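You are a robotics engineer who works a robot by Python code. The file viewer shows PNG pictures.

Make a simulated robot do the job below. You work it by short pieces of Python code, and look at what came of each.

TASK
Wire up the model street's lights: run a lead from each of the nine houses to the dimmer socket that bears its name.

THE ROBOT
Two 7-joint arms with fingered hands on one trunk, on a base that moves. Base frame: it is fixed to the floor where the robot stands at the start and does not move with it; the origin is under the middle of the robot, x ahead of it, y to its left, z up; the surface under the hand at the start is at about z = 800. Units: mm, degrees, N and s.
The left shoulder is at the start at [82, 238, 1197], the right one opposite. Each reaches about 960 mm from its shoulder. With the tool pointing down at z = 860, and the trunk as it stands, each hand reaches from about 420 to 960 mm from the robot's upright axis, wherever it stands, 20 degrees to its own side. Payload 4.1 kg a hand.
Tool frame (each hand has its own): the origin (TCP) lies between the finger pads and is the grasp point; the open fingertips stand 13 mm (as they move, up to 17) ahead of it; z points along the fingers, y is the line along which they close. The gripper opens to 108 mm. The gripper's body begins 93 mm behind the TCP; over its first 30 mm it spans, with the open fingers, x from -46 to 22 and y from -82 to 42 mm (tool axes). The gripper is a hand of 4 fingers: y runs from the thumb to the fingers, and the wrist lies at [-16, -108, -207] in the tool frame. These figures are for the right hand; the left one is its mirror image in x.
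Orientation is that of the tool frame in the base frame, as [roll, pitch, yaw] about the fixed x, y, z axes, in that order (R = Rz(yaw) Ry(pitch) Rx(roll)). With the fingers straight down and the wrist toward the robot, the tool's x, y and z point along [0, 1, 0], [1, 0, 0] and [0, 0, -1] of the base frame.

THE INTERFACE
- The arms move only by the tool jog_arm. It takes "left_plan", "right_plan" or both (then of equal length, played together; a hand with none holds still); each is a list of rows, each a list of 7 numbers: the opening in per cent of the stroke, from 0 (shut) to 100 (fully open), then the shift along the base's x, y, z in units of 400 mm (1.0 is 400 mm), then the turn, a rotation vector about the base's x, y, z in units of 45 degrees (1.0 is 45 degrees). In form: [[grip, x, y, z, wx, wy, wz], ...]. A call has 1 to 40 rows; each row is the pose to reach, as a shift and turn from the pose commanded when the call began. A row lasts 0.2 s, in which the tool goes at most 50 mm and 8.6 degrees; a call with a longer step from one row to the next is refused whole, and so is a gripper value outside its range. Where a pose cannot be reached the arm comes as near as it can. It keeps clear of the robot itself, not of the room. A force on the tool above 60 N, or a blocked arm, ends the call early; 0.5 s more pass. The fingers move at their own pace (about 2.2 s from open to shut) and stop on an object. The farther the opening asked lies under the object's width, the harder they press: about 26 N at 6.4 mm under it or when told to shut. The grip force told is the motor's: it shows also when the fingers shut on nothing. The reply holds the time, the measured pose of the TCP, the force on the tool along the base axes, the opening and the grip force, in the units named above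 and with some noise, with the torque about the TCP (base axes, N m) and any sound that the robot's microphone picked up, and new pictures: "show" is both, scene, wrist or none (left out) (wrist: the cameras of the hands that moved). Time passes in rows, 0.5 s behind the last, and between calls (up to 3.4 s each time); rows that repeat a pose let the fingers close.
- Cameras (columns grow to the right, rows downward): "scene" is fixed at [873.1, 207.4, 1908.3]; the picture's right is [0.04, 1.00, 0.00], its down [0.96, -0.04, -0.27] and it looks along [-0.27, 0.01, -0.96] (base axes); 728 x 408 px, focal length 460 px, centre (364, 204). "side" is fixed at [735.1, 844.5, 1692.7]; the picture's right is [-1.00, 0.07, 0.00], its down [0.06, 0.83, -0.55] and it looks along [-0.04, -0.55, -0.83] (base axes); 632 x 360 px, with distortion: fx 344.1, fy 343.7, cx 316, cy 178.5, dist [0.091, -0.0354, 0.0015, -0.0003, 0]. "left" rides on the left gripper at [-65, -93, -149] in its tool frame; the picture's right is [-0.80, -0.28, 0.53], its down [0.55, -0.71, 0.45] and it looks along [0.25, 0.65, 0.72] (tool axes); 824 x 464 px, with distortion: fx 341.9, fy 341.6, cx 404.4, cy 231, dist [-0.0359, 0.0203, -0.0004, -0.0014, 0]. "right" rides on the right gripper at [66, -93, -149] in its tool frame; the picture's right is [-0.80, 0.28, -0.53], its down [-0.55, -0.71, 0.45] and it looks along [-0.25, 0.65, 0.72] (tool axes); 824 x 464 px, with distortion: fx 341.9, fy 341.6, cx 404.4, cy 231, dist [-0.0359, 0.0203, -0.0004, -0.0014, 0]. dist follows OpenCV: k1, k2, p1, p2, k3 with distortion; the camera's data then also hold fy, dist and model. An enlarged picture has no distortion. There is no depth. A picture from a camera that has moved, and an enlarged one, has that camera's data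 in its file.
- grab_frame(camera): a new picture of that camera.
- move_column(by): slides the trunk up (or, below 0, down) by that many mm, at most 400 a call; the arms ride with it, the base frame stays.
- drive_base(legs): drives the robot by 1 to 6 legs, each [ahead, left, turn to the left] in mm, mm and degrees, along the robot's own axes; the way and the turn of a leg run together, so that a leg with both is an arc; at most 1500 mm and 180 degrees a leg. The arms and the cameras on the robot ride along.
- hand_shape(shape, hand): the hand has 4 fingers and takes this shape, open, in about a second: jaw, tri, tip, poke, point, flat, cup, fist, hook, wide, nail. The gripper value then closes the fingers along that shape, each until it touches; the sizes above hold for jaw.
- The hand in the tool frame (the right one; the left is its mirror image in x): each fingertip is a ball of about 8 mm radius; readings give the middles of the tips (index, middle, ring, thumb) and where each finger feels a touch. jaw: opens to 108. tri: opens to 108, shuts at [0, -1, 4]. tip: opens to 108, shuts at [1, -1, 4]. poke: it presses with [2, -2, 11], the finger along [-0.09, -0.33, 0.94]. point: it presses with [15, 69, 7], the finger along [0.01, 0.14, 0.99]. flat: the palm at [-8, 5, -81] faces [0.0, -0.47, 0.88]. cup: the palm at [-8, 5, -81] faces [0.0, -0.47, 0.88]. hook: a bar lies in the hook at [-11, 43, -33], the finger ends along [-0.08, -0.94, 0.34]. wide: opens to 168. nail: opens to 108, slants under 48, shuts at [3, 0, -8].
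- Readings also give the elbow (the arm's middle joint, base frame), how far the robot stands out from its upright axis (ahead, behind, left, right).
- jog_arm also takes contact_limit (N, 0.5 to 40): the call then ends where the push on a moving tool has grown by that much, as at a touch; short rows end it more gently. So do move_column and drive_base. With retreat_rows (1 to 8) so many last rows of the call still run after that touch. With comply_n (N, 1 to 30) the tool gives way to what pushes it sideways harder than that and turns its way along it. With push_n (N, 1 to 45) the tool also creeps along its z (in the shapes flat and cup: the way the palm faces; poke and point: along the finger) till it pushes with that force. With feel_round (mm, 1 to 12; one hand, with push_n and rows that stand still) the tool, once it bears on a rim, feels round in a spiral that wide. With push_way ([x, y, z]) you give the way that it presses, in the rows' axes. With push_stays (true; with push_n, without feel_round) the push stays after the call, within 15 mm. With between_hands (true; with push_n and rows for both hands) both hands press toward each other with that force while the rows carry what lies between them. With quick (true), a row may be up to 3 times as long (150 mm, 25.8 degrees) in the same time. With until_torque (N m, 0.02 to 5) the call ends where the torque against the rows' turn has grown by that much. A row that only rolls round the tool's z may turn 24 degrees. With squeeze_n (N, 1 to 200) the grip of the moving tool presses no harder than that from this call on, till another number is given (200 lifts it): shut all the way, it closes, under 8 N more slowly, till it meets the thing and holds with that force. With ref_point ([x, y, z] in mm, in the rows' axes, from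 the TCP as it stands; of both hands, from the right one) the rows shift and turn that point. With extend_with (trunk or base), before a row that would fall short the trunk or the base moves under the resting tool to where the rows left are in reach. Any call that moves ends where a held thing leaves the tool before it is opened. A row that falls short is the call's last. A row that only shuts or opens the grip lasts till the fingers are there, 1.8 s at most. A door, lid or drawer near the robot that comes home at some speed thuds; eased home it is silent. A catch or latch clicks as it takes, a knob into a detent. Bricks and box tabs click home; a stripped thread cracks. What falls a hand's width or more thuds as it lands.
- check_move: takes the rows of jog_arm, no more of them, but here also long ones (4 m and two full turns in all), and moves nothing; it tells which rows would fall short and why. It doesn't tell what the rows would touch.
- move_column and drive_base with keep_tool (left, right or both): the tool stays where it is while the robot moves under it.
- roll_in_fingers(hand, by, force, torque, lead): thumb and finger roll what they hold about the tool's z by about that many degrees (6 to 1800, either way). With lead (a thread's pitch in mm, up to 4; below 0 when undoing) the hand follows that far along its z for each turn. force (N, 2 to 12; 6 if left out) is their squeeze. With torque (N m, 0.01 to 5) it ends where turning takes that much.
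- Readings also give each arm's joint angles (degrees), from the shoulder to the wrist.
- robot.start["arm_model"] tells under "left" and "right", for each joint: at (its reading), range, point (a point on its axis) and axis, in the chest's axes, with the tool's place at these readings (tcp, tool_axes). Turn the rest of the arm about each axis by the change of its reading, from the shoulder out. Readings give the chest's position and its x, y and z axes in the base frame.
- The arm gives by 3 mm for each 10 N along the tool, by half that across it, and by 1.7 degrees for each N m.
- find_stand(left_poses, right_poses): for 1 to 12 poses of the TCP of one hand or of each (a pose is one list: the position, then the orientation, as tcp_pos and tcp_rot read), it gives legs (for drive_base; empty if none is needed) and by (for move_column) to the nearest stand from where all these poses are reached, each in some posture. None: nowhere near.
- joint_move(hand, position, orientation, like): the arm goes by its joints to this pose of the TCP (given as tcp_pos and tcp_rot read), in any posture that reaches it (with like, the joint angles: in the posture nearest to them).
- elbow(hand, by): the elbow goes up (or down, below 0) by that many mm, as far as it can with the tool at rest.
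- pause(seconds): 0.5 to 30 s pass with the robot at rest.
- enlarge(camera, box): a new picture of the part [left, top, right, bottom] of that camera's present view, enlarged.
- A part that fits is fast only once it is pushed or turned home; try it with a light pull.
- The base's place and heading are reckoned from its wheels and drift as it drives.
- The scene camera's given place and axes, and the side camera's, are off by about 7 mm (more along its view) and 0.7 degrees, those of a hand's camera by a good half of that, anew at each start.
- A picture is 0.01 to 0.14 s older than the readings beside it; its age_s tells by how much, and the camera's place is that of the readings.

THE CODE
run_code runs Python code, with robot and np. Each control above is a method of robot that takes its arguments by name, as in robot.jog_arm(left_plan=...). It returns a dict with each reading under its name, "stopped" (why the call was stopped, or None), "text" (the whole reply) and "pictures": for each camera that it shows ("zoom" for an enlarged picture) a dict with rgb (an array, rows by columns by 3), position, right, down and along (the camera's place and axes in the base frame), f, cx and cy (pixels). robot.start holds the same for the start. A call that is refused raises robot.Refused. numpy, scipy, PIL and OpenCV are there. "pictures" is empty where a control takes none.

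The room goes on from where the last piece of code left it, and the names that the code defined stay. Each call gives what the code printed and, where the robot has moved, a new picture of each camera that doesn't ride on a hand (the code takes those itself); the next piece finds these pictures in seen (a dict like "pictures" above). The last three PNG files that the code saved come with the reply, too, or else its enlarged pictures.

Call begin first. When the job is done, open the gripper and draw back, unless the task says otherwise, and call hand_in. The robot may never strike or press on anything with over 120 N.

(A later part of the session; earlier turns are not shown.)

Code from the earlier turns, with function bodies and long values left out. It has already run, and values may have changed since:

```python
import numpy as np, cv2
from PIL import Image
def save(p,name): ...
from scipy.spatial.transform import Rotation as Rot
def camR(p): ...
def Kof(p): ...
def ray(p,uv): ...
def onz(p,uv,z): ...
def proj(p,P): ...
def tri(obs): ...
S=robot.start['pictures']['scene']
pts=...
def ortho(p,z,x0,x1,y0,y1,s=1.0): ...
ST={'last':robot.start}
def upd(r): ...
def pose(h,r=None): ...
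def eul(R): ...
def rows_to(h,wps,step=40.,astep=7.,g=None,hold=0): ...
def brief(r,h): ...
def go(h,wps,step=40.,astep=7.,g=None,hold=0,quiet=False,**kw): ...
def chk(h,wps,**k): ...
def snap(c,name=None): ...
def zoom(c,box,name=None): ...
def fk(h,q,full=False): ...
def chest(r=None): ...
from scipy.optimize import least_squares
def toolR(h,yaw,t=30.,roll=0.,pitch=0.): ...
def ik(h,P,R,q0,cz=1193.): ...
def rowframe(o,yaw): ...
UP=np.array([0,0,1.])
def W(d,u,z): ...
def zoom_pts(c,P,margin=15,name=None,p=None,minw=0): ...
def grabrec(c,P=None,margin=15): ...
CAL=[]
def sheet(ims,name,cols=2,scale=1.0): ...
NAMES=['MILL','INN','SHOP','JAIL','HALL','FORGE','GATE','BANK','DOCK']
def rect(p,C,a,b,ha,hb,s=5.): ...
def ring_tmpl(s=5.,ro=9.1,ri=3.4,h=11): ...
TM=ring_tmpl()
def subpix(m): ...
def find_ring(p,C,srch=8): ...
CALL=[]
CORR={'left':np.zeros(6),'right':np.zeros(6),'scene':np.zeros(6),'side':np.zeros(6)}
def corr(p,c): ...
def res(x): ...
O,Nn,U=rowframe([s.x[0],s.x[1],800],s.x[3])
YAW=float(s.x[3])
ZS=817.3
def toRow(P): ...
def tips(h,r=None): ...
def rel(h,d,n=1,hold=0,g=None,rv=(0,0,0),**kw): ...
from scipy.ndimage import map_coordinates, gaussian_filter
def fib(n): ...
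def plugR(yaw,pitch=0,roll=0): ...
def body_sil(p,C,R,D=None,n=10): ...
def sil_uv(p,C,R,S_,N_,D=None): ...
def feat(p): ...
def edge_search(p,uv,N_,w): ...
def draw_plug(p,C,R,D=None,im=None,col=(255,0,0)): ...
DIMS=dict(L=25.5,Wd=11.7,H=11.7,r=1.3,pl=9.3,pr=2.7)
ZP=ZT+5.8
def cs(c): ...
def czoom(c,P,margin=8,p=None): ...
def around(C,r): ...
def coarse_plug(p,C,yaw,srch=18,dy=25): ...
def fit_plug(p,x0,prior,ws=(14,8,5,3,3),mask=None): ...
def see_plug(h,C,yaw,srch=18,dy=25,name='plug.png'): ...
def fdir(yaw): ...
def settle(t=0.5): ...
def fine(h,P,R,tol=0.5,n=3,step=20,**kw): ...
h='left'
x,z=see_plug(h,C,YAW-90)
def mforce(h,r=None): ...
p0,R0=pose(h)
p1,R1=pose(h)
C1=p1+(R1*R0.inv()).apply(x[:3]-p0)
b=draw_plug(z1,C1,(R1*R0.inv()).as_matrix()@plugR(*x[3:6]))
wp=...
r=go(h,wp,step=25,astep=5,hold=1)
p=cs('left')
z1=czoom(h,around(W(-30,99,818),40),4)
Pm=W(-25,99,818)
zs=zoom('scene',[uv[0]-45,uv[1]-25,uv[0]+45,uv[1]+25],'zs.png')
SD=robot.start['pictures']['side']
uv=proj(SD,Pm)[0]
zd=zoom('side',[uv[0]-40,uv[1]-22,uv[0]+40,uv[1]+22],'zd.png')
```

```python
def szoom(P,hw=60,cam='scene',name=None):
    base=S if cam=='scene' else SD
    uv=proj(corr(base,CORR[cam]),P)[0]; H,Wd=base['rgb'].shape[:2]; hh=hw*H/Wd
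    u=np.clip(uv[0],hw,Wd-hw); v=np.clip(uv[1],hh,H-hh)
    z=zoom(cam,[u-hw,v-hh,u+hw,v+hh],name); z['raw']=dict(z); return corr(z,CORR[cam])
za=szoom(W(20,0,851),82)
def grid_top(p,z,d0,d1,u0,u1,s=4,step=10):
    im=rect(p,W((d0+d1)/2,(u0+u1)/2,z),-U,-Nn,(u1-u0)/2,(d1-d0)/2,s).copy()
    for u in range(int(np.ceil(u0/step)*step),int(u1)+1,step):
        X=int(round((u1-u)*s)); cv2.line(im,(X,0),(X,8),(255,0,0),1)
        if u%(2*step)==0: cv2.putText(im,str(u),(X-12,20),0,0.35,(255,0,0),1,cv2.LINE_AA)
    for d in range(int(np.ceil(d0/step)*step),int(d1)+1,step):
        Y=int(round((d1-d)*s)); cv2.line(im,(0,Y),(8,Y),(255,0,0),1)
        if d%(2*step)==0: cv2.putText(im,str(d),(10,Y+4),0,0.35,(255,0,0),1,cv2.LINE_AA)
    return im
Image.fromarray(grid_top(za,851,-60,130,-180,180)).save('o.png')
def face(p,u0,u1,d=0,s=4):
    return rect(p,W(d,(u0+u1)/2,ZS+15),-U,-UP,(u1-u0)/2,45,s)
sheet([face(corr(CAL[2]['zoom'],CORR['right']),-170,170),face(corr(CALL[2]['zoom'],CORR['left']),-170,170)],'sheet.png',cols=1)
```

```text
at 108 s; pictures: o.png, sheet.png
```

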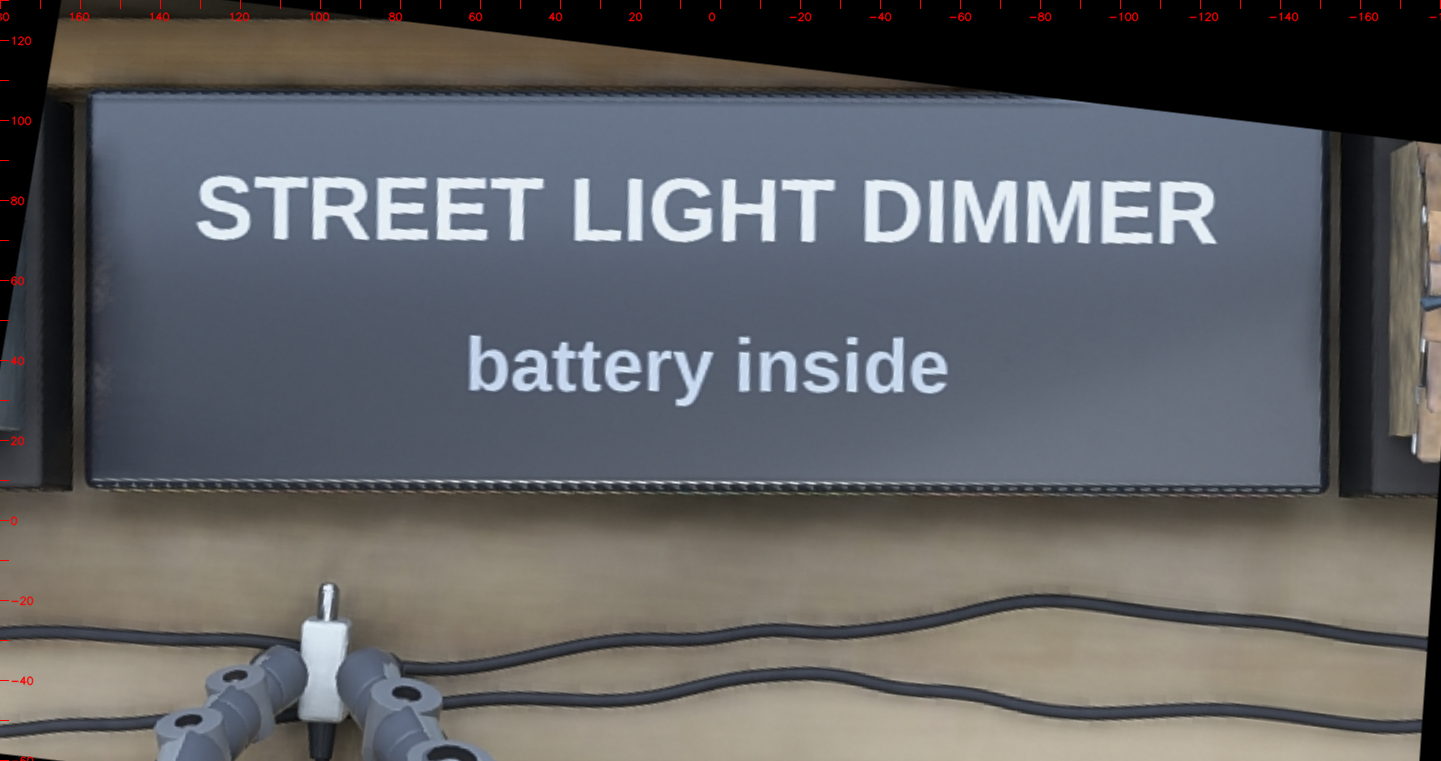

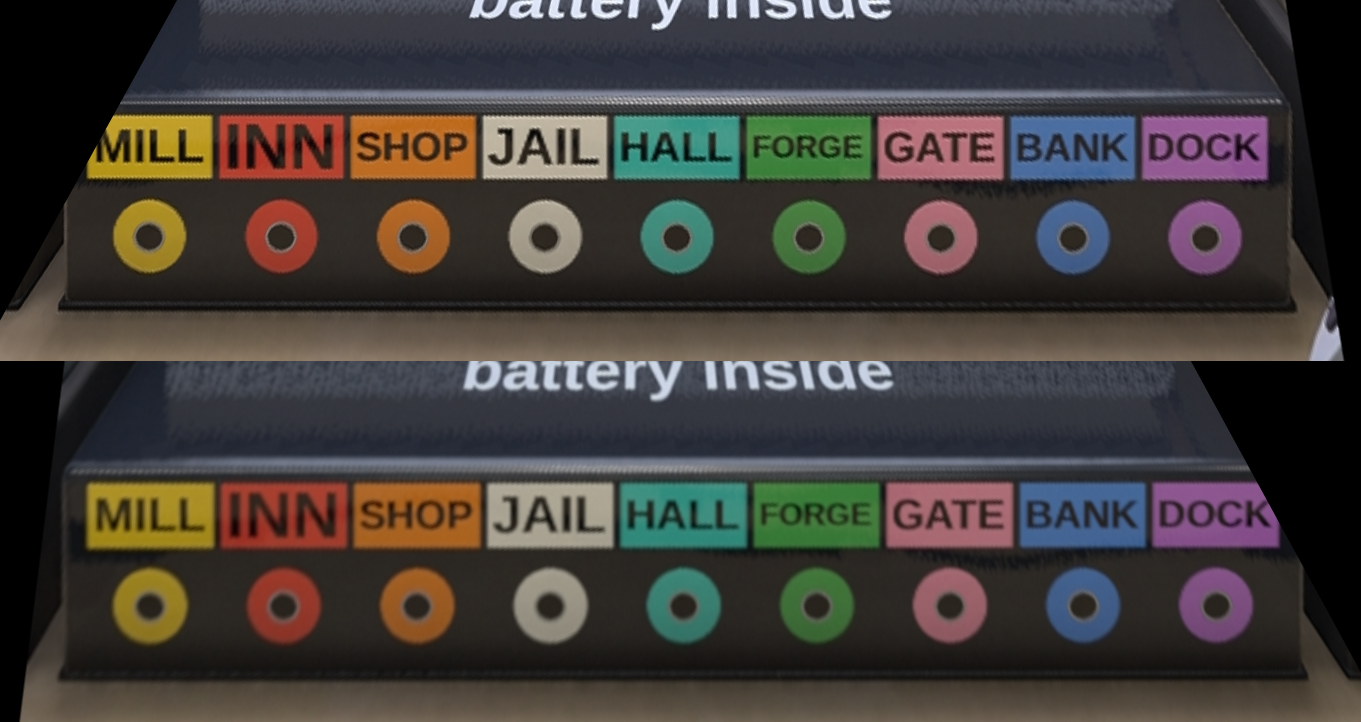

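```python
SC=[] # (row point, raw picture, uv, weight)
def rowP(P): return W(P[0],P[1],P[2])
raw=za['raw']
SC.append((np.array([0,153,853.]),raw,proj(za,W(7.7,158.25,851))[0],1))
SC.append((np.array([0,-153,853.]),raw,proj(za,W(6.7,-152.25,851))[0],1))
sc_,C1_,y1_=coarse_plug(S,W(-92,-135,ZP),YAW-90,10,0)
SC.append((np.array([-96.4,-137.55,ZP+5.8]),S,proj(S,C1_+UP*5.8)[0],0.3))
def cal_scene():
    def f(c):
        o=[]
        for P,p,uv,w in SC: o+=list((proj(corr(p,c),rowP(P))[0]-uv)/p['f']*1100*w)
        return np.r_[o,c[:3]*np.array([.04,.04,.025]),c[3:]*.4]
    s=least_squares(f,np.zeros(6)); CORR['scene']=s.x; print(s.x,s.fun[:-6])
cal_scene()
def pin_sil(p,C,R):
    D=DIMS; v=C+R[:,0]*(D['L']/2+4)-p['position']; v/=np.linalg.norm(v); s_=np.cross(R[:,0],v); s_/=np.linalg.norm(s_)
    return s_
def model_edges(p,x,fixed=None):
    """returns uv, normals, kind for body outline and pin"""
    C=x[:3];R=plugR(*x[3:6]);D=DIMS
    if fixed is None:
        sl=body_sil(p,C,R); S_=np.array([a for a,b in sl]);N_=np.array([b for a,b in sl])
    else: S_,N_=fixed
    uv=sil_uv(p,C,R,S_,N_)
    s_=pin_sil(p,C,R); xs=D['L']/2+np.linspace(2.5,7,7)
    P=np.concatenate([C+np.outer(xs,R[:,0])+sg*s_*D['pr'] for sg in(1,-1)]+[C+R[:,0]*(D['L']/2+D['pl'])+np.outer([-.6,0,.6],s_)])
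    puv=proj(p,P); n=puv[0]-puv[7]; a=puv[6]-puv[0]; a/=np.linalg.norm(a); n=n-a*(n@a); n/=np.linalg.norm(n)
    PN=np.array([n]*7+[-n]*7+[a]*3)
    return np.r_[uv,puv],np.r_[N_,PN],(S_,N_)
def col_edge(p,uv,N_,w):
    if '_c' not in p: p['_c']=np.stack([gaussian_filter(np.asarray(p['rgb']).astype(float)[...,k],1.0) for k in range(3)])
    ts=np.arange(-w,w+.01,.5); X=uv[:,None,:]+N_[:,None,:]*ts[None,:,None]
    v=np.stack([map_coordinates(c,[X[...,1],X[...,0]],order=1,mode='nearest') for c in p['_c']])
    return ts,v
def measure_edges(p,uv,N_,nb,w):
    ts,v=col_edge(p,uv,N_,w); lv=np.log(v+25)
    gb=-np.gradient(lv[2],axis=1)                       # body: brighter inside
    ch=lv[0]-lv[2]; gp=np.gradient(ch,axis=1)*2.5+0.25*abs(np.gradient(lv[1],axis=1))   # pin: greyer inside
    g=np.r_[gb[:nb],gp[nb:]]
    k=(g*np.exp(-(ts/w)**2*0.7)).argmax(1); return ts[k],g[np.arange(len(k)),k]
def fit_multi(views,x0,prior,ws=(2.0,1.2,0.7,0.45,0.4)):
    """views: (picture, mask(S_)->bool, weight); ws in mm"""
    x=np.array(x0,float)
    for wmm in ws:
        ob=[]
        for p,mask,wv in views:
            k=p['f']/((x[:3]-p['position'])@p['along'])
            uv,N_,fx=model_edges(p,x); nb=len(fx[0]); w=max(2.5,wmm*k)
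            t,g=measure_edges(p,uv,N_,nb,w); wt=np.clip(g/0.015,0,1)*wv
            if mask: wt[:nb]*=np.array([mask(a) for a in fx[0]])
            ob.append((p,fx,N_,uv+N_*t[:,None],wt,k))
        def errs(x): return [((model_edges(p,x,fx)[0]-m)*N_).sum(1)/k for p,fx,N_,m,wt,k in ob]
        def f(x):
            c=max(0.12,wmm/4)
            return np.r_[np.concatenate([o[4]*np.sign(e)*c*np.sqrt(np.log1p((e/c)**2)) for e,o in zip(errs(x),ob)])/0.15,prior(x)]
        x=least_squares(f,x,max_nfev=25).x
    ims=[]
    for e,o in zip(errs(x),ob):
        im=draw_plug(o[0],x[:3],plugR(*x[3:6]))
        for m,ee,w_ in zip(o[3],e,o[4]):
            if w_>0.2: cv2.circle(im,tuple(int(round(a*16)) for a in m),24,(0,0,255) if abs(ee)<0.25 else (255,0,255),-1,cv2.LINE_AA,4)
        ims.append(im)
    return x,ims
def own_mask(h):
    sg=1 if h=='left' else -1   # side away from the thumb
    def m(a):
        if a[1]*sg>0.9 and a[2]>0.9: return a[0]>0.45 or a[0]<-0.7
        return a[0]>0.8
    return m
def top_mask(a): return abs(a[0])>0.55 and not(abs(a[0])>0.99 and abs(a[1])<0.65)
def locate(p,Cs):
    """shift the camera so that the rings seen fit the map"""
    ds=[]
    for C in Cs:
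        uv,X,sc=find_ring(p,C,10)
        if sc>0.85:
            v=ray(p,uv)[0]; w=C-p['position']; ds.append(w-v*(w@v))
    if not ds: print('no ring'); return p,None
    d=np.mean(ds,0); q=dict(p); q['position']=p['position']+d; return q,d
SOCK={('dim',n):np.array([0,33.0*(4-k),ZS]) for k,n in enumerate(NAMES)}
C=rowP(SOCK['dim','INN'])
zo=czoom(h,around(W(-30,99,818),40),4); zt=szoom(W(-25,99,818),45)
for n in ('MILL','INN','SHOP'):
    uv,X,sc=find_ring(zo,rowP(SOCK['dim',n]),12); print(n,toRow(X),sc)
zo2,d=locate(zo,[C]); print(d)
pt,Rt=pose(h); x0=np.r_[pt+Rt.apply([0,-2,3.5])-UP*4+d,YAW,0,0]
print(toRow(x0[:3]))
xx,ims=fit_multi([(zo2,own_mask(h),1),(zt,top_mask,0.7)],x0,lambda x:np.r_[x[5]/3,x[4]/8],ws=(3,2,1.2,.7,.45,.4))
print(toRow(xx[:3]),xx[3]-YAW,xx[4:], 'tip',toRow(xx[:3]+plugR(*xx[3:])[:,0]*22))
sheet(ims,'sheet.png',cols=1)
```

```text
[-0.08  0.29 13.48  0.18 -0.25 -0.13] [-0.02  0.01  0.06 -0.03 -0.17  0.06]
MILL [ -0.   131.38 806.64] 0.36614072
INN [  0.   102.23 814.92] 0.94470835
SHOP [  0.    68.35 815.11] 0.94099456
[ 1.21 -1.55 -0.49]
[-47.59  94.36 823.17]
[-45.11  97.42 819.58] -1.9311751611256849 [5.28 2.21] tip [-23.22  96.68 821.6 ]
at 108 s; pictures: sheet.png
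```

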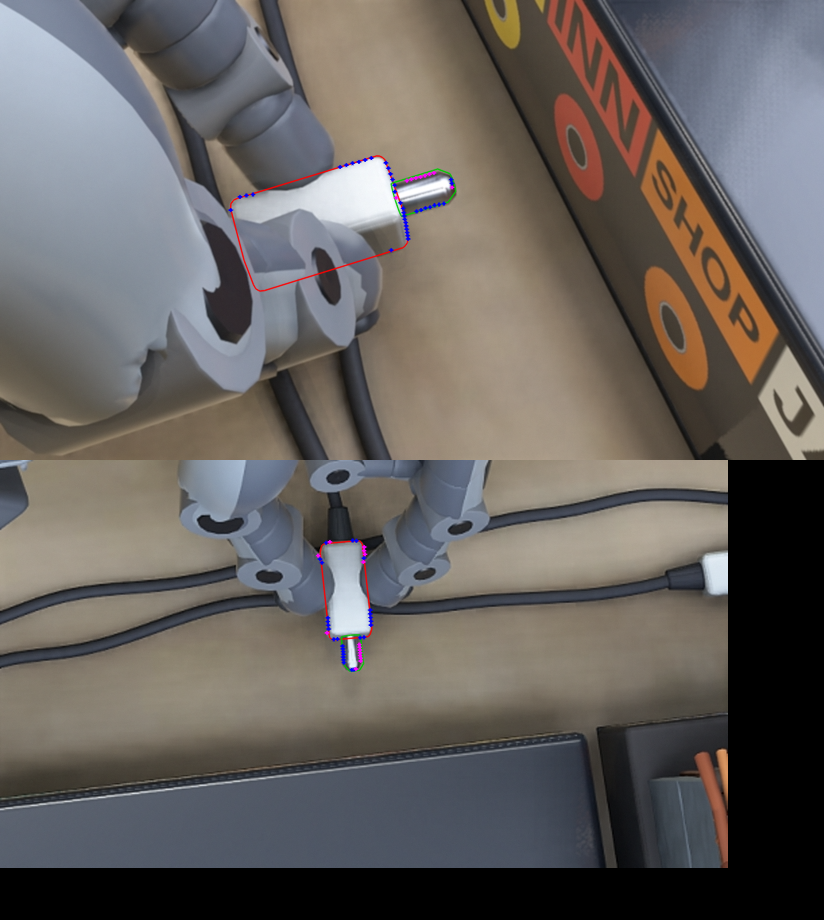

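```python
zb=szoom(W(20,0,851),75,'side','zd.png')
za2=corr(raw,CORR['scene'])
a=grid_top(za2,853,-60,130,-180,180,3); b=grid_top(zb,853,-60,130,-180,180,3)
sheet([a,b],'sheet.png',cols=1)
```

```text
at 108 s; pictures: zd.png, sheet.png
```

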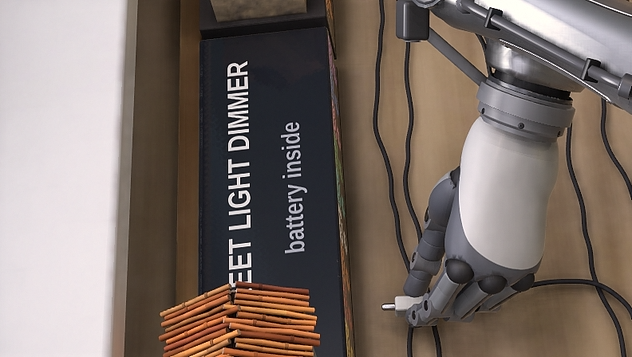

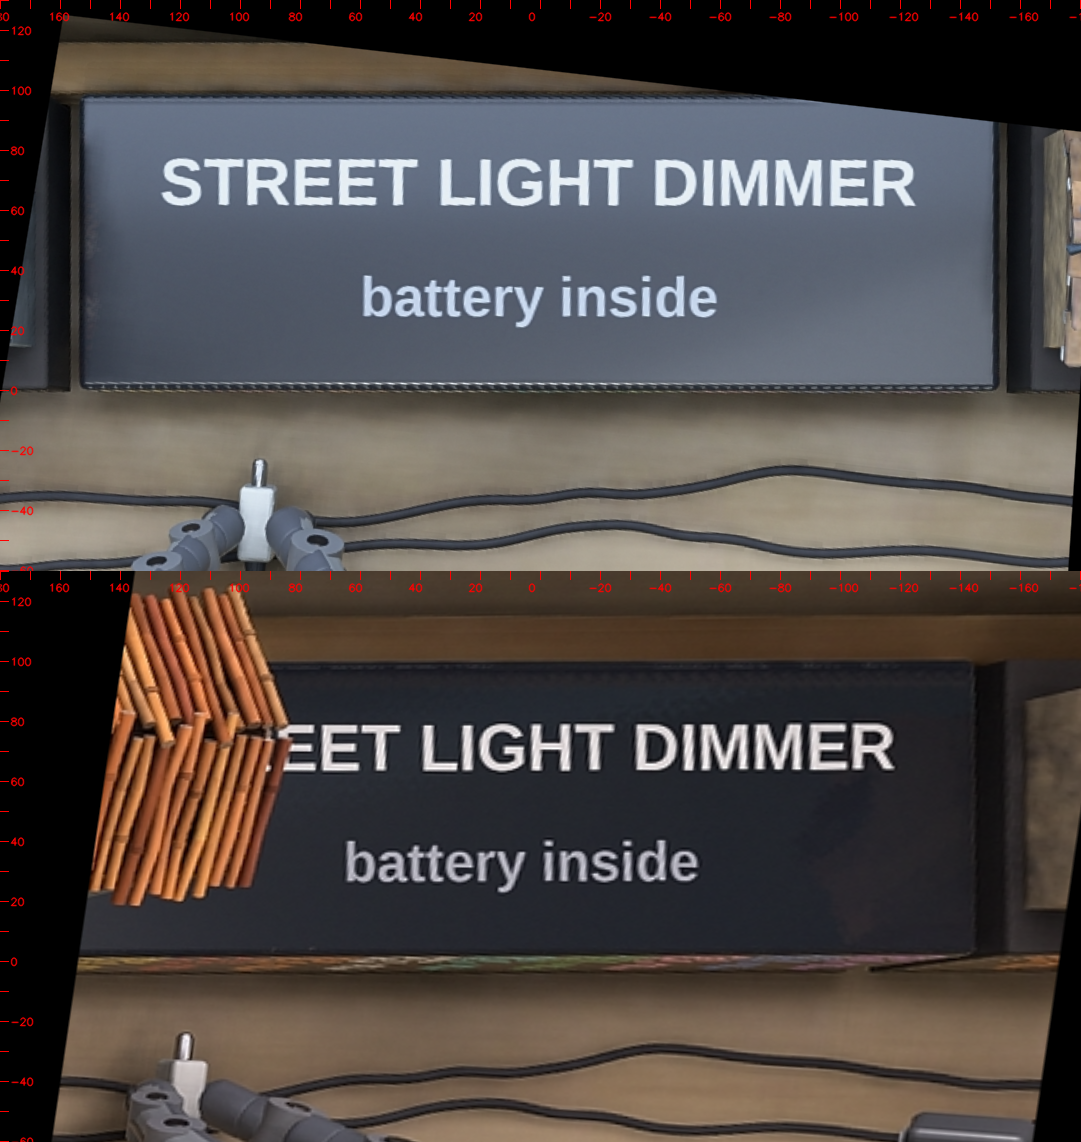

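```python
S2=snap('scene'); SD2=snap('side')
pairs=[]
def patch_match(pa,pb,P,hs=14,srch=10,s=3):
    A=rect(pa,P,-U,-Nn,hs,hs,s).mean(2).astype(np.float32); B=rect(pb,P,-U,-Nn,hs+srch,hs+srch,s).mean(2).astype(np.float32)
    i,j,sc=subpix(cv2.matchTemplate(B,A,cv2.TM_CCOEFF_NORMED)); return P-U*(i/s-srch)-Nn*(j/s-srch),sc
for d,u in [(69,60),(69,20),(69,-30),(69,-80),(69,-110),(31,45),(31,0),(31,-45)]:
    P=W(d,u,853); Q,sc=patch_match(za2,zb,P); pairs.append((za2,proj(za2,P)[0],zb['raw'],proj(zb,Q)[0],'top'))
PL={}
for k in ['p8a','p9a','p9b','p8b','p6b','p2b','p3b','p4a','p5a','p1a']:
    P=onz(corr(S,CORR['scene']),pts[k],ZP+5)[0]; P[2]=ZP; yw=YAW+(90 if k[-1]=='b' else -90)+(12 if k=='p4a' else 0)
    o=[]
    for cam in('scene','side'):
        z=szoom(P,50,cam); sc,C1,y1=coarse_plug(z,P,yw,16,10)
        x_,q=fit_plug(z,np.r_[C1,y1,0,0],lambda x:np.r_[(x[2]-ZP)*50,x[4:6]*10],ws=(8,5,3,3)); o.append((z,x_,q,sc))
    print(k,toRow(o[0][1][:3]),toRow(o[1][1][:3]),round(o[0][2],2),round(o[1][2],2)); PL[k]=o
    if min(o[0][2],o[1][2])>0.55: pairs.append((o[0][0],proj(o[0][0],o[0][1][:3])[0],o[1][0]['raw'],proj(o[1][0],o[1][1][:3])[0],'tab'))
def f(c):
    o=[]
    for pa,ua,pb,ub,kind in pairs:
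        P=onz(pa,ua,c[6] if kind=='top' else ZP)[0]; o+=list((proj(corr(pb,c[:6]),P)[0]-ub)/pb['f']*1100)
    return np.r_[o,c[:3]*.03,c[3:6]*.3]
s_=least_squares(f,np.r_[np.zeros(6),853]); print(s_.x,s_.fun); CORR['side']=s_.x[:6]
zd2=szoom(W(-25,99,818),40,'side')
Image.fromarray(draw_plug(zd2,xx[:3],plugR(*xx[3:]))).save('zd.png')
```

```text
p8a [ -55.73 -278.89  804.8 ] [ -52.22 -273.11  804.8 ] 0.9 0.91
p9a [ -35.5  -368.01  804.8 ] [ -31.8  -361.45  804.8 ] 0.89 0.93
p9b [-37.95 214.24 804.8 ] [-36.56 216.21 804.8 ] 0.85 0.94
p8b [-55.2  304.21 804.8 ] [-54.15 305.18 804.8 ] 0.85 0.95
p6b [-184.15  407.35  804.8 ] [-184.09  409.47  804.8 ] 0.85 0.93
p2b [-329.53  488.37  804.8 ] [-330.44  489.97  804.8 ] 0.88 0.91
p3b [-264.92  356.97  804.8 ] [-264.76  358.64  804.8 ] 0.86 0.94
p4a [-172.84 -361.87  804.8 ] [-168.93 -356.45  804.8 ] 0.91 0.89
p5a [-225.59 -301.53  804.8 ] [-221.84 -296.83  804.8 ] 0.89 0.85
p1a [-353.55 -391.82  804.8 ] [-353.23 -388.3   804.8 ] 0.38 0.91
[ -1.66   8.54   3.3    0.56   0.17   0.17 848.31] [-0.1  -0.04 -0.05 -0.04  0.09 -0.05  0.14 -0.06  0.17 -0.04  0.07  0.04  0.12  0.01  0.2   0.03  0.04 -0.47 -0.01 -0.23 -0.33  0.1  -0.17  1.18 -0.22 -0.44
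  0.2  -0.13  0.03 -0.38 -0.05  0.29 -0.05  0.21 -0.05  0.26  0.1   0.17  0.05  0.05]
at 108 s; pictures: zd.png
```

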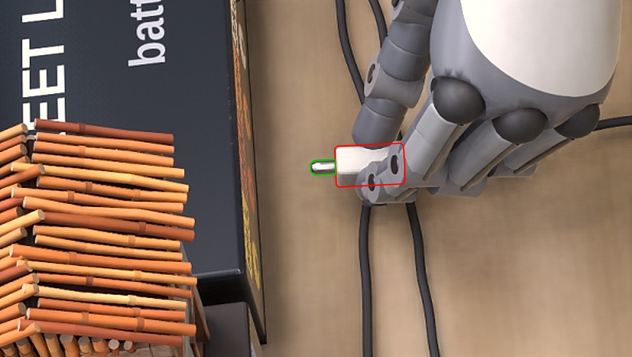

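```python
HALF=DIMS['L']/2+DIMS['pl']
HELD={}
def set_held(h,x,d):
    p,R=pose(h); HELD[h]=(R.inv().apply(x[:3]-d-p),R.inv()*Rot.from_matrix(plugR(*x[3:6])),np.array(d))
def held_x(h):
    p,R=pose(h); c,Rp,d=HELD[h]; e=(R*Rp).as_euler('ZYX',degrees=True)
    return np.r_[p+R.apply(c)+d,e[0],-e[1],e[2]]
def target_for(h,tip,yaw=None,pitch=0.):
    x=held_x(h); p,R=pose(h); c,Rp,d=HELD[h]
    f0=plugR(*x[3:6])[:,0]; f1=plugR(YAW if yaw is None else yaw,pitch)[:,0]
    ax=np.cross(f0,f1); ang=np.arctan2(np.linalg.norm(ax),f0@f1)
    R1=Rot.from_rotvec(ax/max(np.linalg.norm(ax),1e-9)*ang)*R
    return np.array(tip)-f1*HALF-d-R1.apply(c),R1
def measure(h,key,show=True,ws=(2.5,1.5,1.0,.6,.4),rings=None):
    x0=held_x(h); d0=HELD[h][2]; C=rowP(SOCK[key])
    p=cs(h)
    zo=czoom(h,around(x0[:3]-d0,17)+[C-d0+U*14+Nn*6,C-d0-U*14+Nn*6],6,p); zt=szoom(x0[:3]+Nn*8,45)
    zo1=dict(zo); zo1['position']=zo['position']+d0
    zo2,d=locate(zo1,[C])
    if d is None: d=np.zeros(3)
    x0[:3]+=d; d=d+d0
    x,ims=fit_multi([(zo2,own_mask(h),1),(zt,top_mask,0.7)],x0,lambda x:np.r_[(x[5]-x0[5])/3,(x[4]-x0[4])/8],ws=ws)
    tip=toRow(x[:3]+plugR(*x[3:])[:,0]*HALF)-SOCK[key]
    p_,R_=pose(h)
    print('tip-socket (d,u,z)',tip,'yaw %.1f pitch %.1f roll %.1f'%(x[3]-YAW,x[4],x[5]),'shift',d,'in tool',R_.inv().apply(x[:3]-d-p_))
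    set_held(h,x,d)
    uv=proj(zo2,C)[0]; cv2.drawMarker(ims[0],tuple(int(round(a)) for a in uv),(255,255,0),0,8)
    if show: sheet(ims,'m.png',cols=2)
    ST['m']=(x,zo2,zt); return tip,x
set_held(h,xx,d)
key=('dim','INN'); C=rowP(SOCK[key])
T,R=target_for(h,C-Nn*7); print(toRow(T),eul(R))
r=go(h,[(T,R)],step=5,astep=2,hold=2,contact_limit=4); fine(h,T,R); settle()
tip,x=measure(h,key)
```

```text
[-31.63 100.54 825.73] [179.6802418140418, 24.818183950746672, -173.72821541342174]
[110s] left pos [838.  300.4 826.5] rot [ 179.4   24.8 -174. ] F [ 0.9 -0.2 -0.1] open 7.4 gf 10.6 stopped: None
no ring
tip-socket (d,u,z) [-6.93  0.3   3.41] yaw 0.7 pitch -3.8 roll 3.3 shift [31. 31. 31.] in tool [ 43.1  -30.53  18.06]
at 112 s; pictures: scene, side, m.png
```

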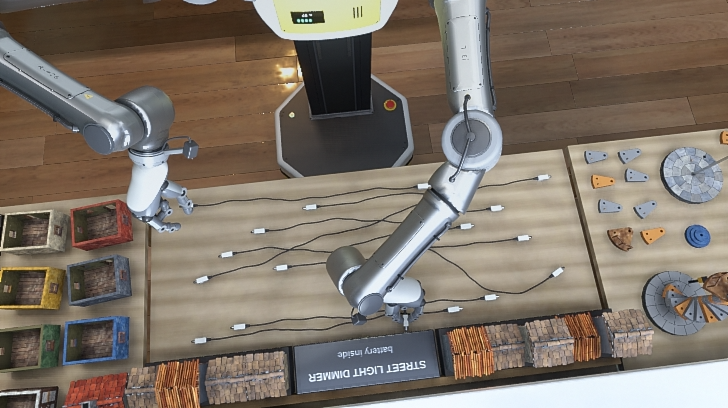

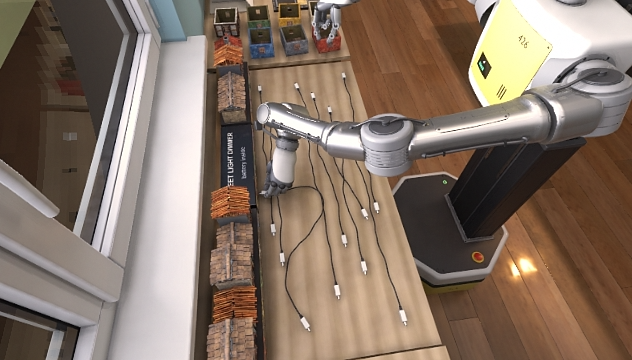

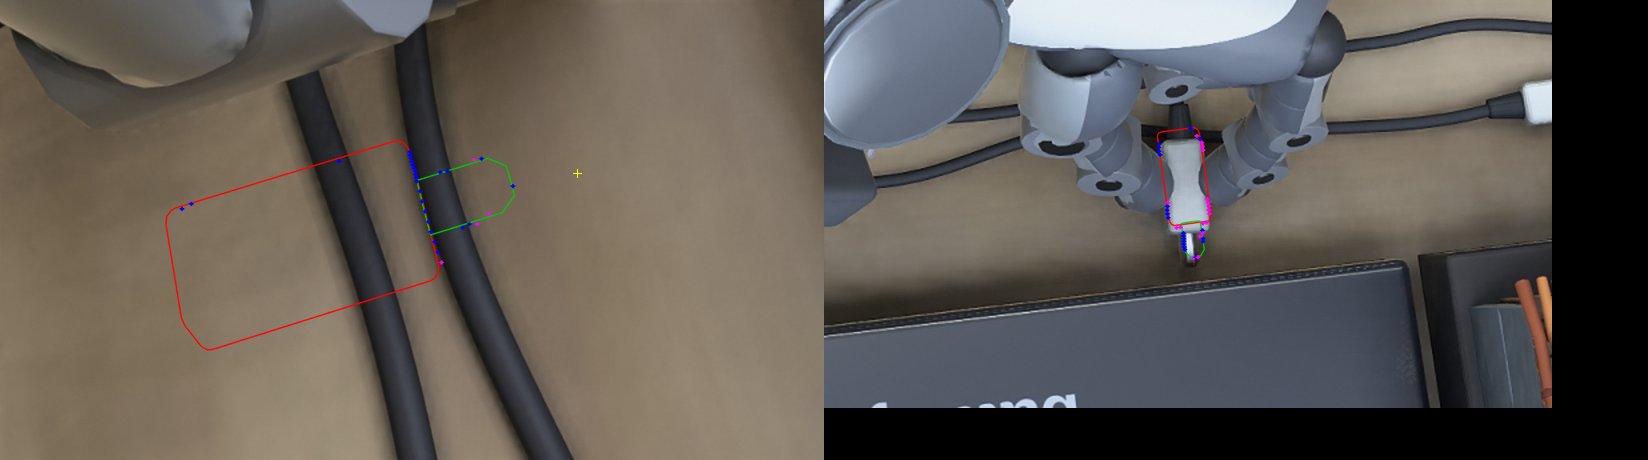

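```python
d_=np.array([1.21,-1.55,-0.49])
HELD[h]=(Rt.inv().apply(xx[:3]-d_-pt),Rt.inv()*Rot.from_matrix(plugR(*xx[3:6])),d_)
print(HELD[h][0],toRow(held_x(h)[:3]))
tip,x=measure(h,key)
```

```text
[ 1.66  1.02 11.34] [-27.56 101.27 814.76]
no ring
tip-socket (d,u,z) [-3.92  0.49 -1.12] yaw 0.2 pitch 2.4 roll 4.4 shift [ 1.21 -1.55 -0.49] in tool [ 0.04 -0.87 11.51]
at 112 s; pictures: m.png
```

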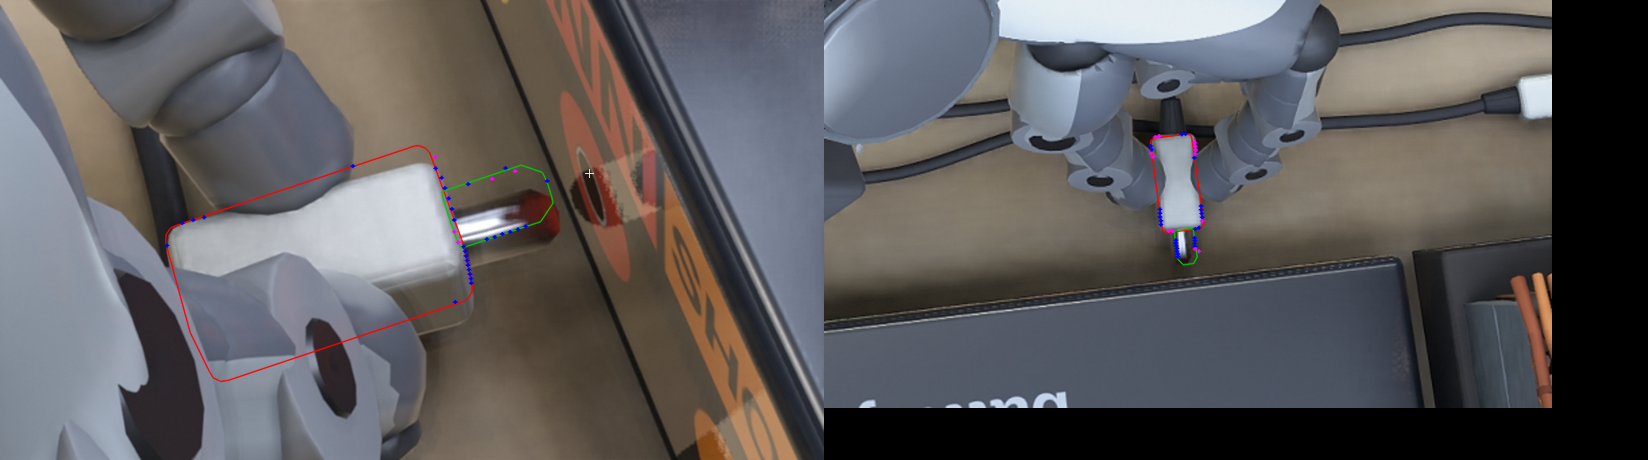

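```python
def find_ring(p,C,srch=8):
    if ((np.array(C)-p['position'])@p['along'])<20: return None,None,0
    im=rect(p,C,-U,-UP,11+srch,11+srch).astype(np.float32); best=(0,0,-1)
    lg=np.log(im+15)
    for F,sg in ((im.max(2),0),(lg[...,0]-lg[...,1],1),(lg[...,2]-lg[...,0],1),(lg[...,1]-lg[...,2],1)):
        m=cv2.matchTemplate(np.ascontiguousarray(F),TM,cv2.TM_CCOEFF_NORMED)
        for mm in ([m,-m] if sg else [m]):
            b=subpix(mm)
            if b[2]>best[2]: best=b
    i,j,sc=best
    X=np.array(C)-U*(i/5-srch)-UP*(j/5-srch)
    return proj(p,X)[0],X,sc
def ring_search(p,C,lat=6,dep=5):
    """the face is seen at a slant: try several planes so that the search covers errors along the normal"""
    best=(None,None,-1,None)
    for dd in np.arange(-dep,dep+.1,1.25):
        uv,X,sc=find_ring(p,C+Nn*dd,lat)
        if sc>best[2]: best=(uv,X,sc,dd)
    return best
def shifted(p,d):
    q=dict(p); q['position']=p['position']+d; return q
def template_shift(p,x,mask,rng=4.,axes=None):
    """coarse 2-D search of the outline's shift in the picture; gives a 3-D shift"""
    k=p['f']/((x[:3]-p['position'])@p['along']); uv,N_,fx=model_edges(p,x); nb=len(fx[0])
    keep=np.array([mask(a) for a in fx[0]]); uv=uv[:nb][keep]; N_=N_[:nb][keep]
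    lv=np.log(gaussian_filter(np.asarray(p['rgb']).astype(float)[...,2],max(1.,0.2*k))+25); gy,gx=np.gradient(lv)
    ss=np.arange(-rng,rng+.01,.2)*k; A,B=np.meshgrid(ss,ss)
    X=uv[:,0,None,None]+A; Y=uv[:,1,None,None]+B
    g=-(map_coordinates(gx,[Y,X],order=1,mode='nearest')*N_[:,0,None,None]+map_coordinates(gy,[Y,X],order=1,mode='nearest')*N_[:,1,None,None])
    sc=np.tanh(g*k*3).mean(0); j,i=np.unravel_index(sc.argmax(),sc.shape)
    m=proj(p,x[:3])[0]+[A[j,i],B[j,i]]; v=ray(p,m)[0]; w=x[:3]-p['position']
    return v*(w@v)-w,sc.max()
def measure(h,key,show=True):
    x0=held_x(h); d0=HELD[h][2]; C=rowP(SOCK[key]); p_,R_=pose(h)
    zo=czoom(h,around(x0[:3]-d0,17)+[C-d0+U*16+Nn*6,C-d0-U*16+Nn*6],6); zt=szoom(x0[:3]+Nn*8,45)
    return measure2(h,key,x0,d0,zo,zt,p_,R_,show)
def measure2(h,key,x0,d0,zo,zt,p_,R_,show=True):
    C=rowP(SOCK[key]); om=own_mask(h); ST['raw']=(h,key,x0.copy(),d0.copy(),zo,zt,p_,R_)
    z1=shifted(zo,d0); x=x0.copy()
    dv,s1=template_shift(z1,x,om,3.5); x[:3]+=dv
    vd=x[:3]-z1['position']; vd/=np.linalg.norm(vd); xa=x.copy()
    x,_=fit_multi([(z1,om,1)],x,lambda y:np.r_[(y[:3]-xa[:3])@vd/.5,(y[3]-xa[3])/1.5,(y[4]-xa[4])/5,(y[5]-xa[5])/2],ws=(1.5,1.0,.6,.4))
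    uv,X,sr,dd=ring_search(z1,C)
    d=np.zeros(3)
    if sr>0.6:
        v=ray(z1,uv)[0]; w=C-z1['position']; d=w-v*(w@v)
    x[:3]+=d
    dv2,s2=template_shift(zt,x,top_mask,5.)
    # slide the whole hand along the wrist camera's line of sight till the overhead picture fits
    vt=x[:3]-zt['position']; vt/=np.linalg.norm(vt); e=vd-vt*(vd@vt); lam=(dv2@e)/(e@e)
    d=d+vd*lam; x[:3]+=vd*lam; resid=dv2-e*lam
    z2=shifted(z1,d)
    if sr>0.6:
        v=ray(z2,uv)[0]; w=C-z2['position']; d2=w-v*(w@v); d=d+d2; x[:3]+=d2; z2=shifted(z1,d)
    xa=x.copy()
    x,ims=fit_multi([(z2,om,1),(zt,top_mask,0.7)],x,lambda y:np.r_[(y[5]-xa[5])/3,(y[4]-xa[4])/8],ws=(1.0,.6,.4))
    d=d+d0
    tip=toRow(x[:3]+plugR(*x[3:])[:,0]*HALF)-SOCK[key]
    print('tip-socket (d,u,z)',tip,'yaw %.1f pitch %.1f roll %.1f'%(x[3]-YAW,x[4],x[5]),'| ring %.2f own %.2f top %.2f res %.1f'%(sr,s1,s2,np.linalg.norm(resid)),'shift',d,'in tool',R_.inv().apply(x[:3]-d-p_))
    HELD[h]=(R_.inv().apply(x[:3]-d-p_),R_.inv()*Rot.from_matrix(plugR(*x[3:6])),np.array(d))
    a=np.linspace(0,2*np.pi,40)
    for rr in (9.1,3.4):
        cv2.polylines(ims[0],[np.round(proj(z2,C+np.outer(np.cos(a),U)*rr+np.outer(np.sin(a),UP)*rr)*16).astype(np.int32)],True,(255,255,0),1,cv2.LINE_AA,4)
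    if show: sheet([ims[0],cv2.resize(ims[1][90:320,230:500],None,fx=2,fy=2,interpolation=cv2.INTER_CUBIC)],'m.png',cols=2)
    ST['m']=(x,z2,zt,sr,s1,s2); return tip,x
HELD[h]=(Rt.inv().apply(xx[:3]-d_-pt),Rt.inv()*Rot.from_matrix(plugR(*xx[3:6])),d_)
r=rel(h,-Nn*11,n=3,hold=2); settle()
tip,x=measure(h,key)
```

```text
tip-socket (d,u,z) [-15.03  -0.57  -0.68] yaw -2.8 pitch 0.4 roll 3.2 | ring 0.94 own 0.72 top 0.83 res 0.2 shift [ 0.79 -2.6   1.59] in tool [ 1.33  0.67 11.9 ]
at 114 s; pictures: scene, side, m.png
```

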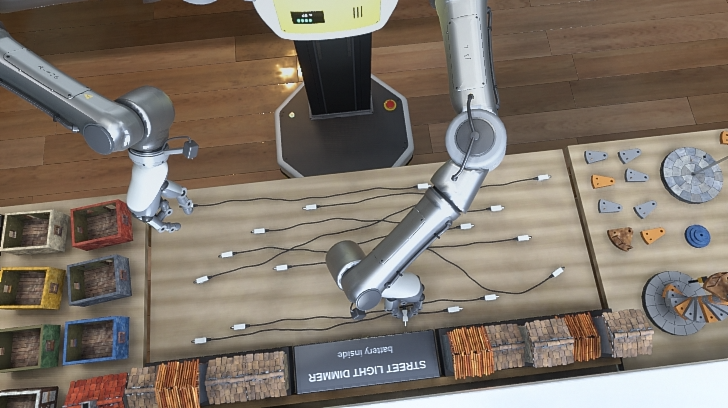

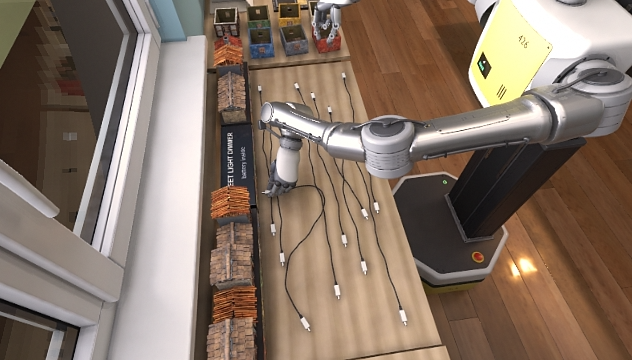

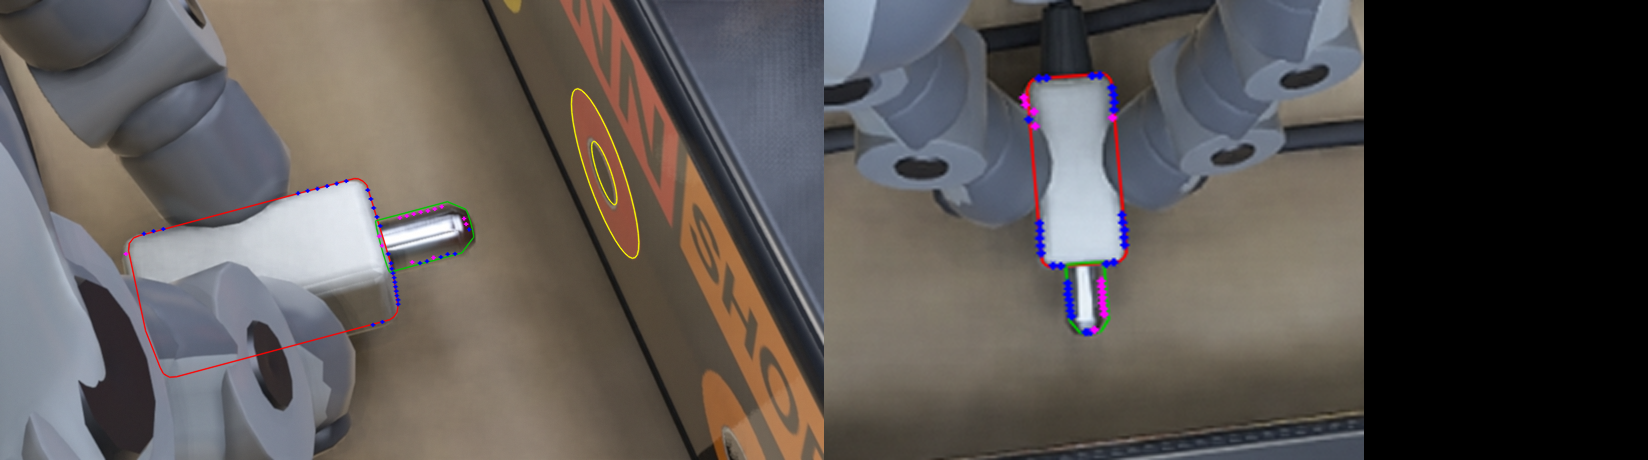

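```python
def relto(h,T,R,n=2,hold=2,**kw):
    p,Rc=pose(h); return rel(h,T-p,n=n,hold=hold,rv=np.degrees((R*Rc.inv()).as_rotvec()),**kw)
def rowF(h): F=mforce(h); return np.array([F@Nn,F@U,F[2]])
def pred_tip(h,key):
    x=held_x(h); return toRow(x[:3]+plugR(*x[3:])[:,0]*HALF)-SOCK[key]
T,R=target_for(h,C-Nn*9); relto(h,T,R,n=3); settle()
print(pred_tip(h,key)); tip,x=measure(h,key)
T,R=target_for(h,C-Nn*3); p_,R_=pose(h); T=p_+(C-Nn*3-rowP(tip+SOCK[key])); relto(h,T,R_,n=3,hold=3)
print(pred_tip(h,key),rowF(h))
for i in range(8):
    r=rel(h,Nn*1.5,n=1,hold=4); F=rowF(h); print(pred_tip(h,key),F,r[h+'_finger_force'],r.get('sound'))
    if F[0]<-4: break
x=held_x(h); zo=czoom(h,around(x[:3]-HELD[h][2],24),6); zt=szoom(x[:3]+Nn*8,45)
sheet([zo,zt],'sheet.png')
print(r['text'][-600:])
```

```text
[-8.24 -0.97 -0.66]
tip-socket (d,u,z) [-8.63  1.32 -1.6 ] yaw 1.1 pitch -2.6 roll 1.4 | ring 0.89 own 0.71 top 0.85 res 0.2 shift [ 0.44 -1.07  2.35] in tool [ 1.71  1.05 12.5 ]
[-5.87  0.71  0.5 ] [ 0.16 -0.1  -0.22]
[-3.67  0.65  0.4 ] [ 0.1  -0.08  0.  ] 11.2 None
[-2.47 -0.74  0.2 ] [-0.28  0.1  -0.15] 11.2 None
[-0.36  1.01  2.06] [-0.67  0.33 -0.42] 10.9 None
[0.38 0.15 0.66] [-1.79  0.87 -0.32] 16.8 None
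[ 2.62 -0.81  0.76] [-3.02  0.47  0.04] 24.5 None
[ 3.49 -1.18  0.16] [-4.98  0.85  1.03] 24.1 None
2, -0.03, 0.03]
right_opening: 19.4
right_finger_force: 0.0
right_shape: tip
right_fingertips: [[0.5, 19.0, 5.0], [-9.9, -3.9, -51.6], [-27.2, -7.9, -59.7], [-0.8, -18.6, 3.2]]
right_joint angles: [90.4, 94.1, -88.6, 130.8, -118.9, 69.7, -70.6]
right_elbow: [344.4, -415.3, 1324.1]
left joints allow a turn about the tool's z of: [210.0, -60.0]
trunk travel left (down, up): [-700.0, 240.0]
robot x, y, heading: [95.4, 150.1, 4.3]
stands out: [778.0, 289.0, 307.0, 665.0]
chest position: [99.8, 149.3, 1192.6]
chest axes: [[0.9976, 0.0695, -0.0035], [-0.0695, 0.9976, 0.0016], [0.0036, -0.0013, 1.0]]
at 126 s; pictures: scene, side, m.png, sheet.png
```

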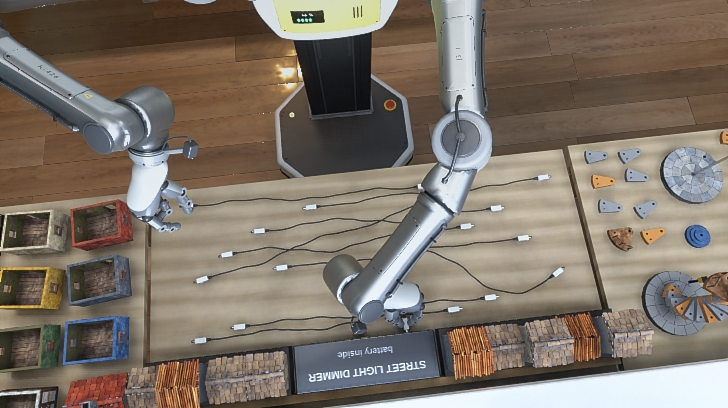

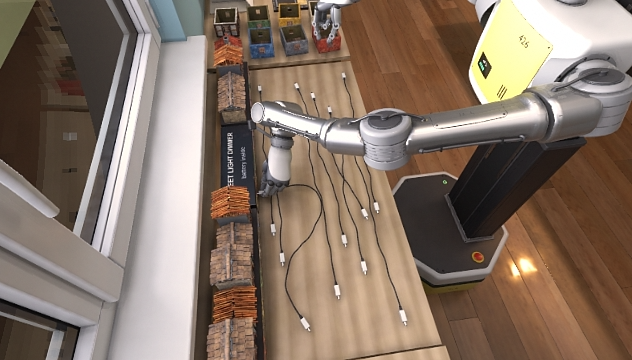

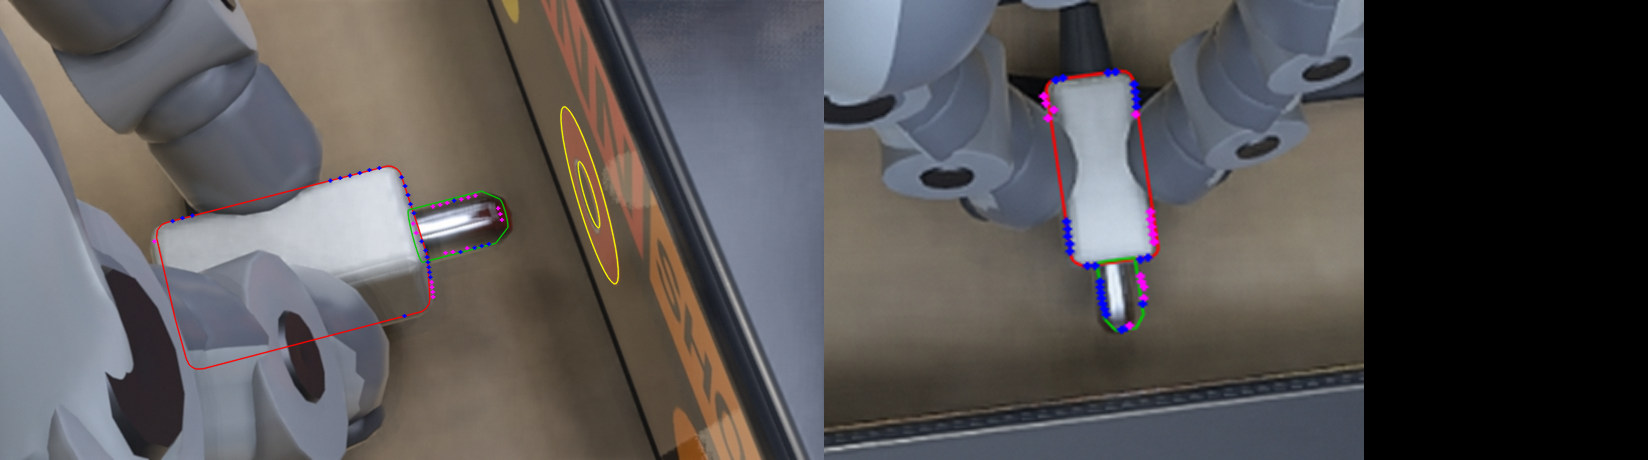

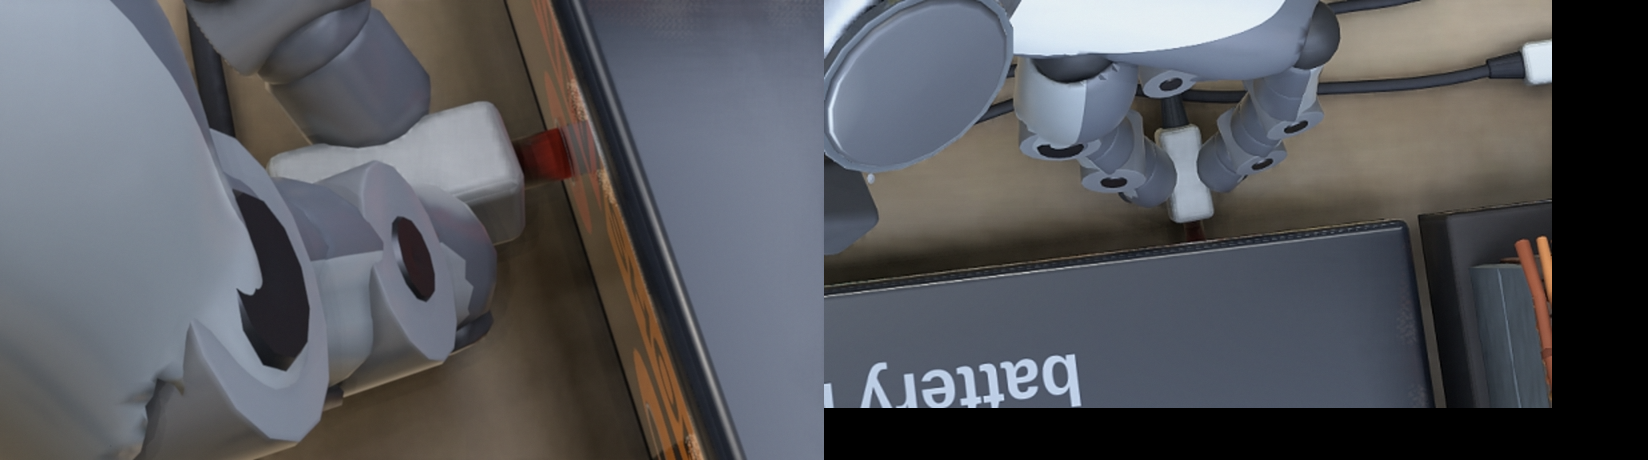

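```python
def sounds(r):
    return [l for l in r['text'].split('\n') if any(w in l.lower() for w in ('sound','click','thud','heard','micro'))]
for i in range(8):
    r=rel(h,Nn*1.5,n=1,hold=3); F=rowF(h); print(pred_tip(h,key),F,r[h+'_finger_force'],r[h+'_opening'],sounds(r),r['stopped'])
    if F[0]<-12: break
x=held_x(h); zo=czoom(h,around(x[:3]-HELD[h][2],24),6); zt=szoom(x[:3]+Nn*8,45)
sheet([zo,zt],'sheet.png'); print(r[h+'_fingertips'],r.get(h+'_touch'))
```

```text
[ 3.99 -1.31  0.56] [-6.7   1.54  0.98] 24.8 6.0 [] None
[3.19 0.7  1.67] [-10.07   1.73   1.43] 24.7 6.0 [] None
[ 4.31 -0.08  1.03] [-11.29   1.04   2.05] 24.8 6.0 [] None
[5.78 0.81 2.33] [-15.19   1.14   2.09] 24.9 6.0 [] None
[[-1.3, 9.4, 4.4], [9.6, -2.2, -63.2], [26.8, -3.8, -70.5], [0.2, -11.7, 3.4]] [[-0.3, 5.5, 3.9], None, None, [-1.4, -6.5, 3.5]]
at 129 s; pictures: scene, side, sheet.png
```

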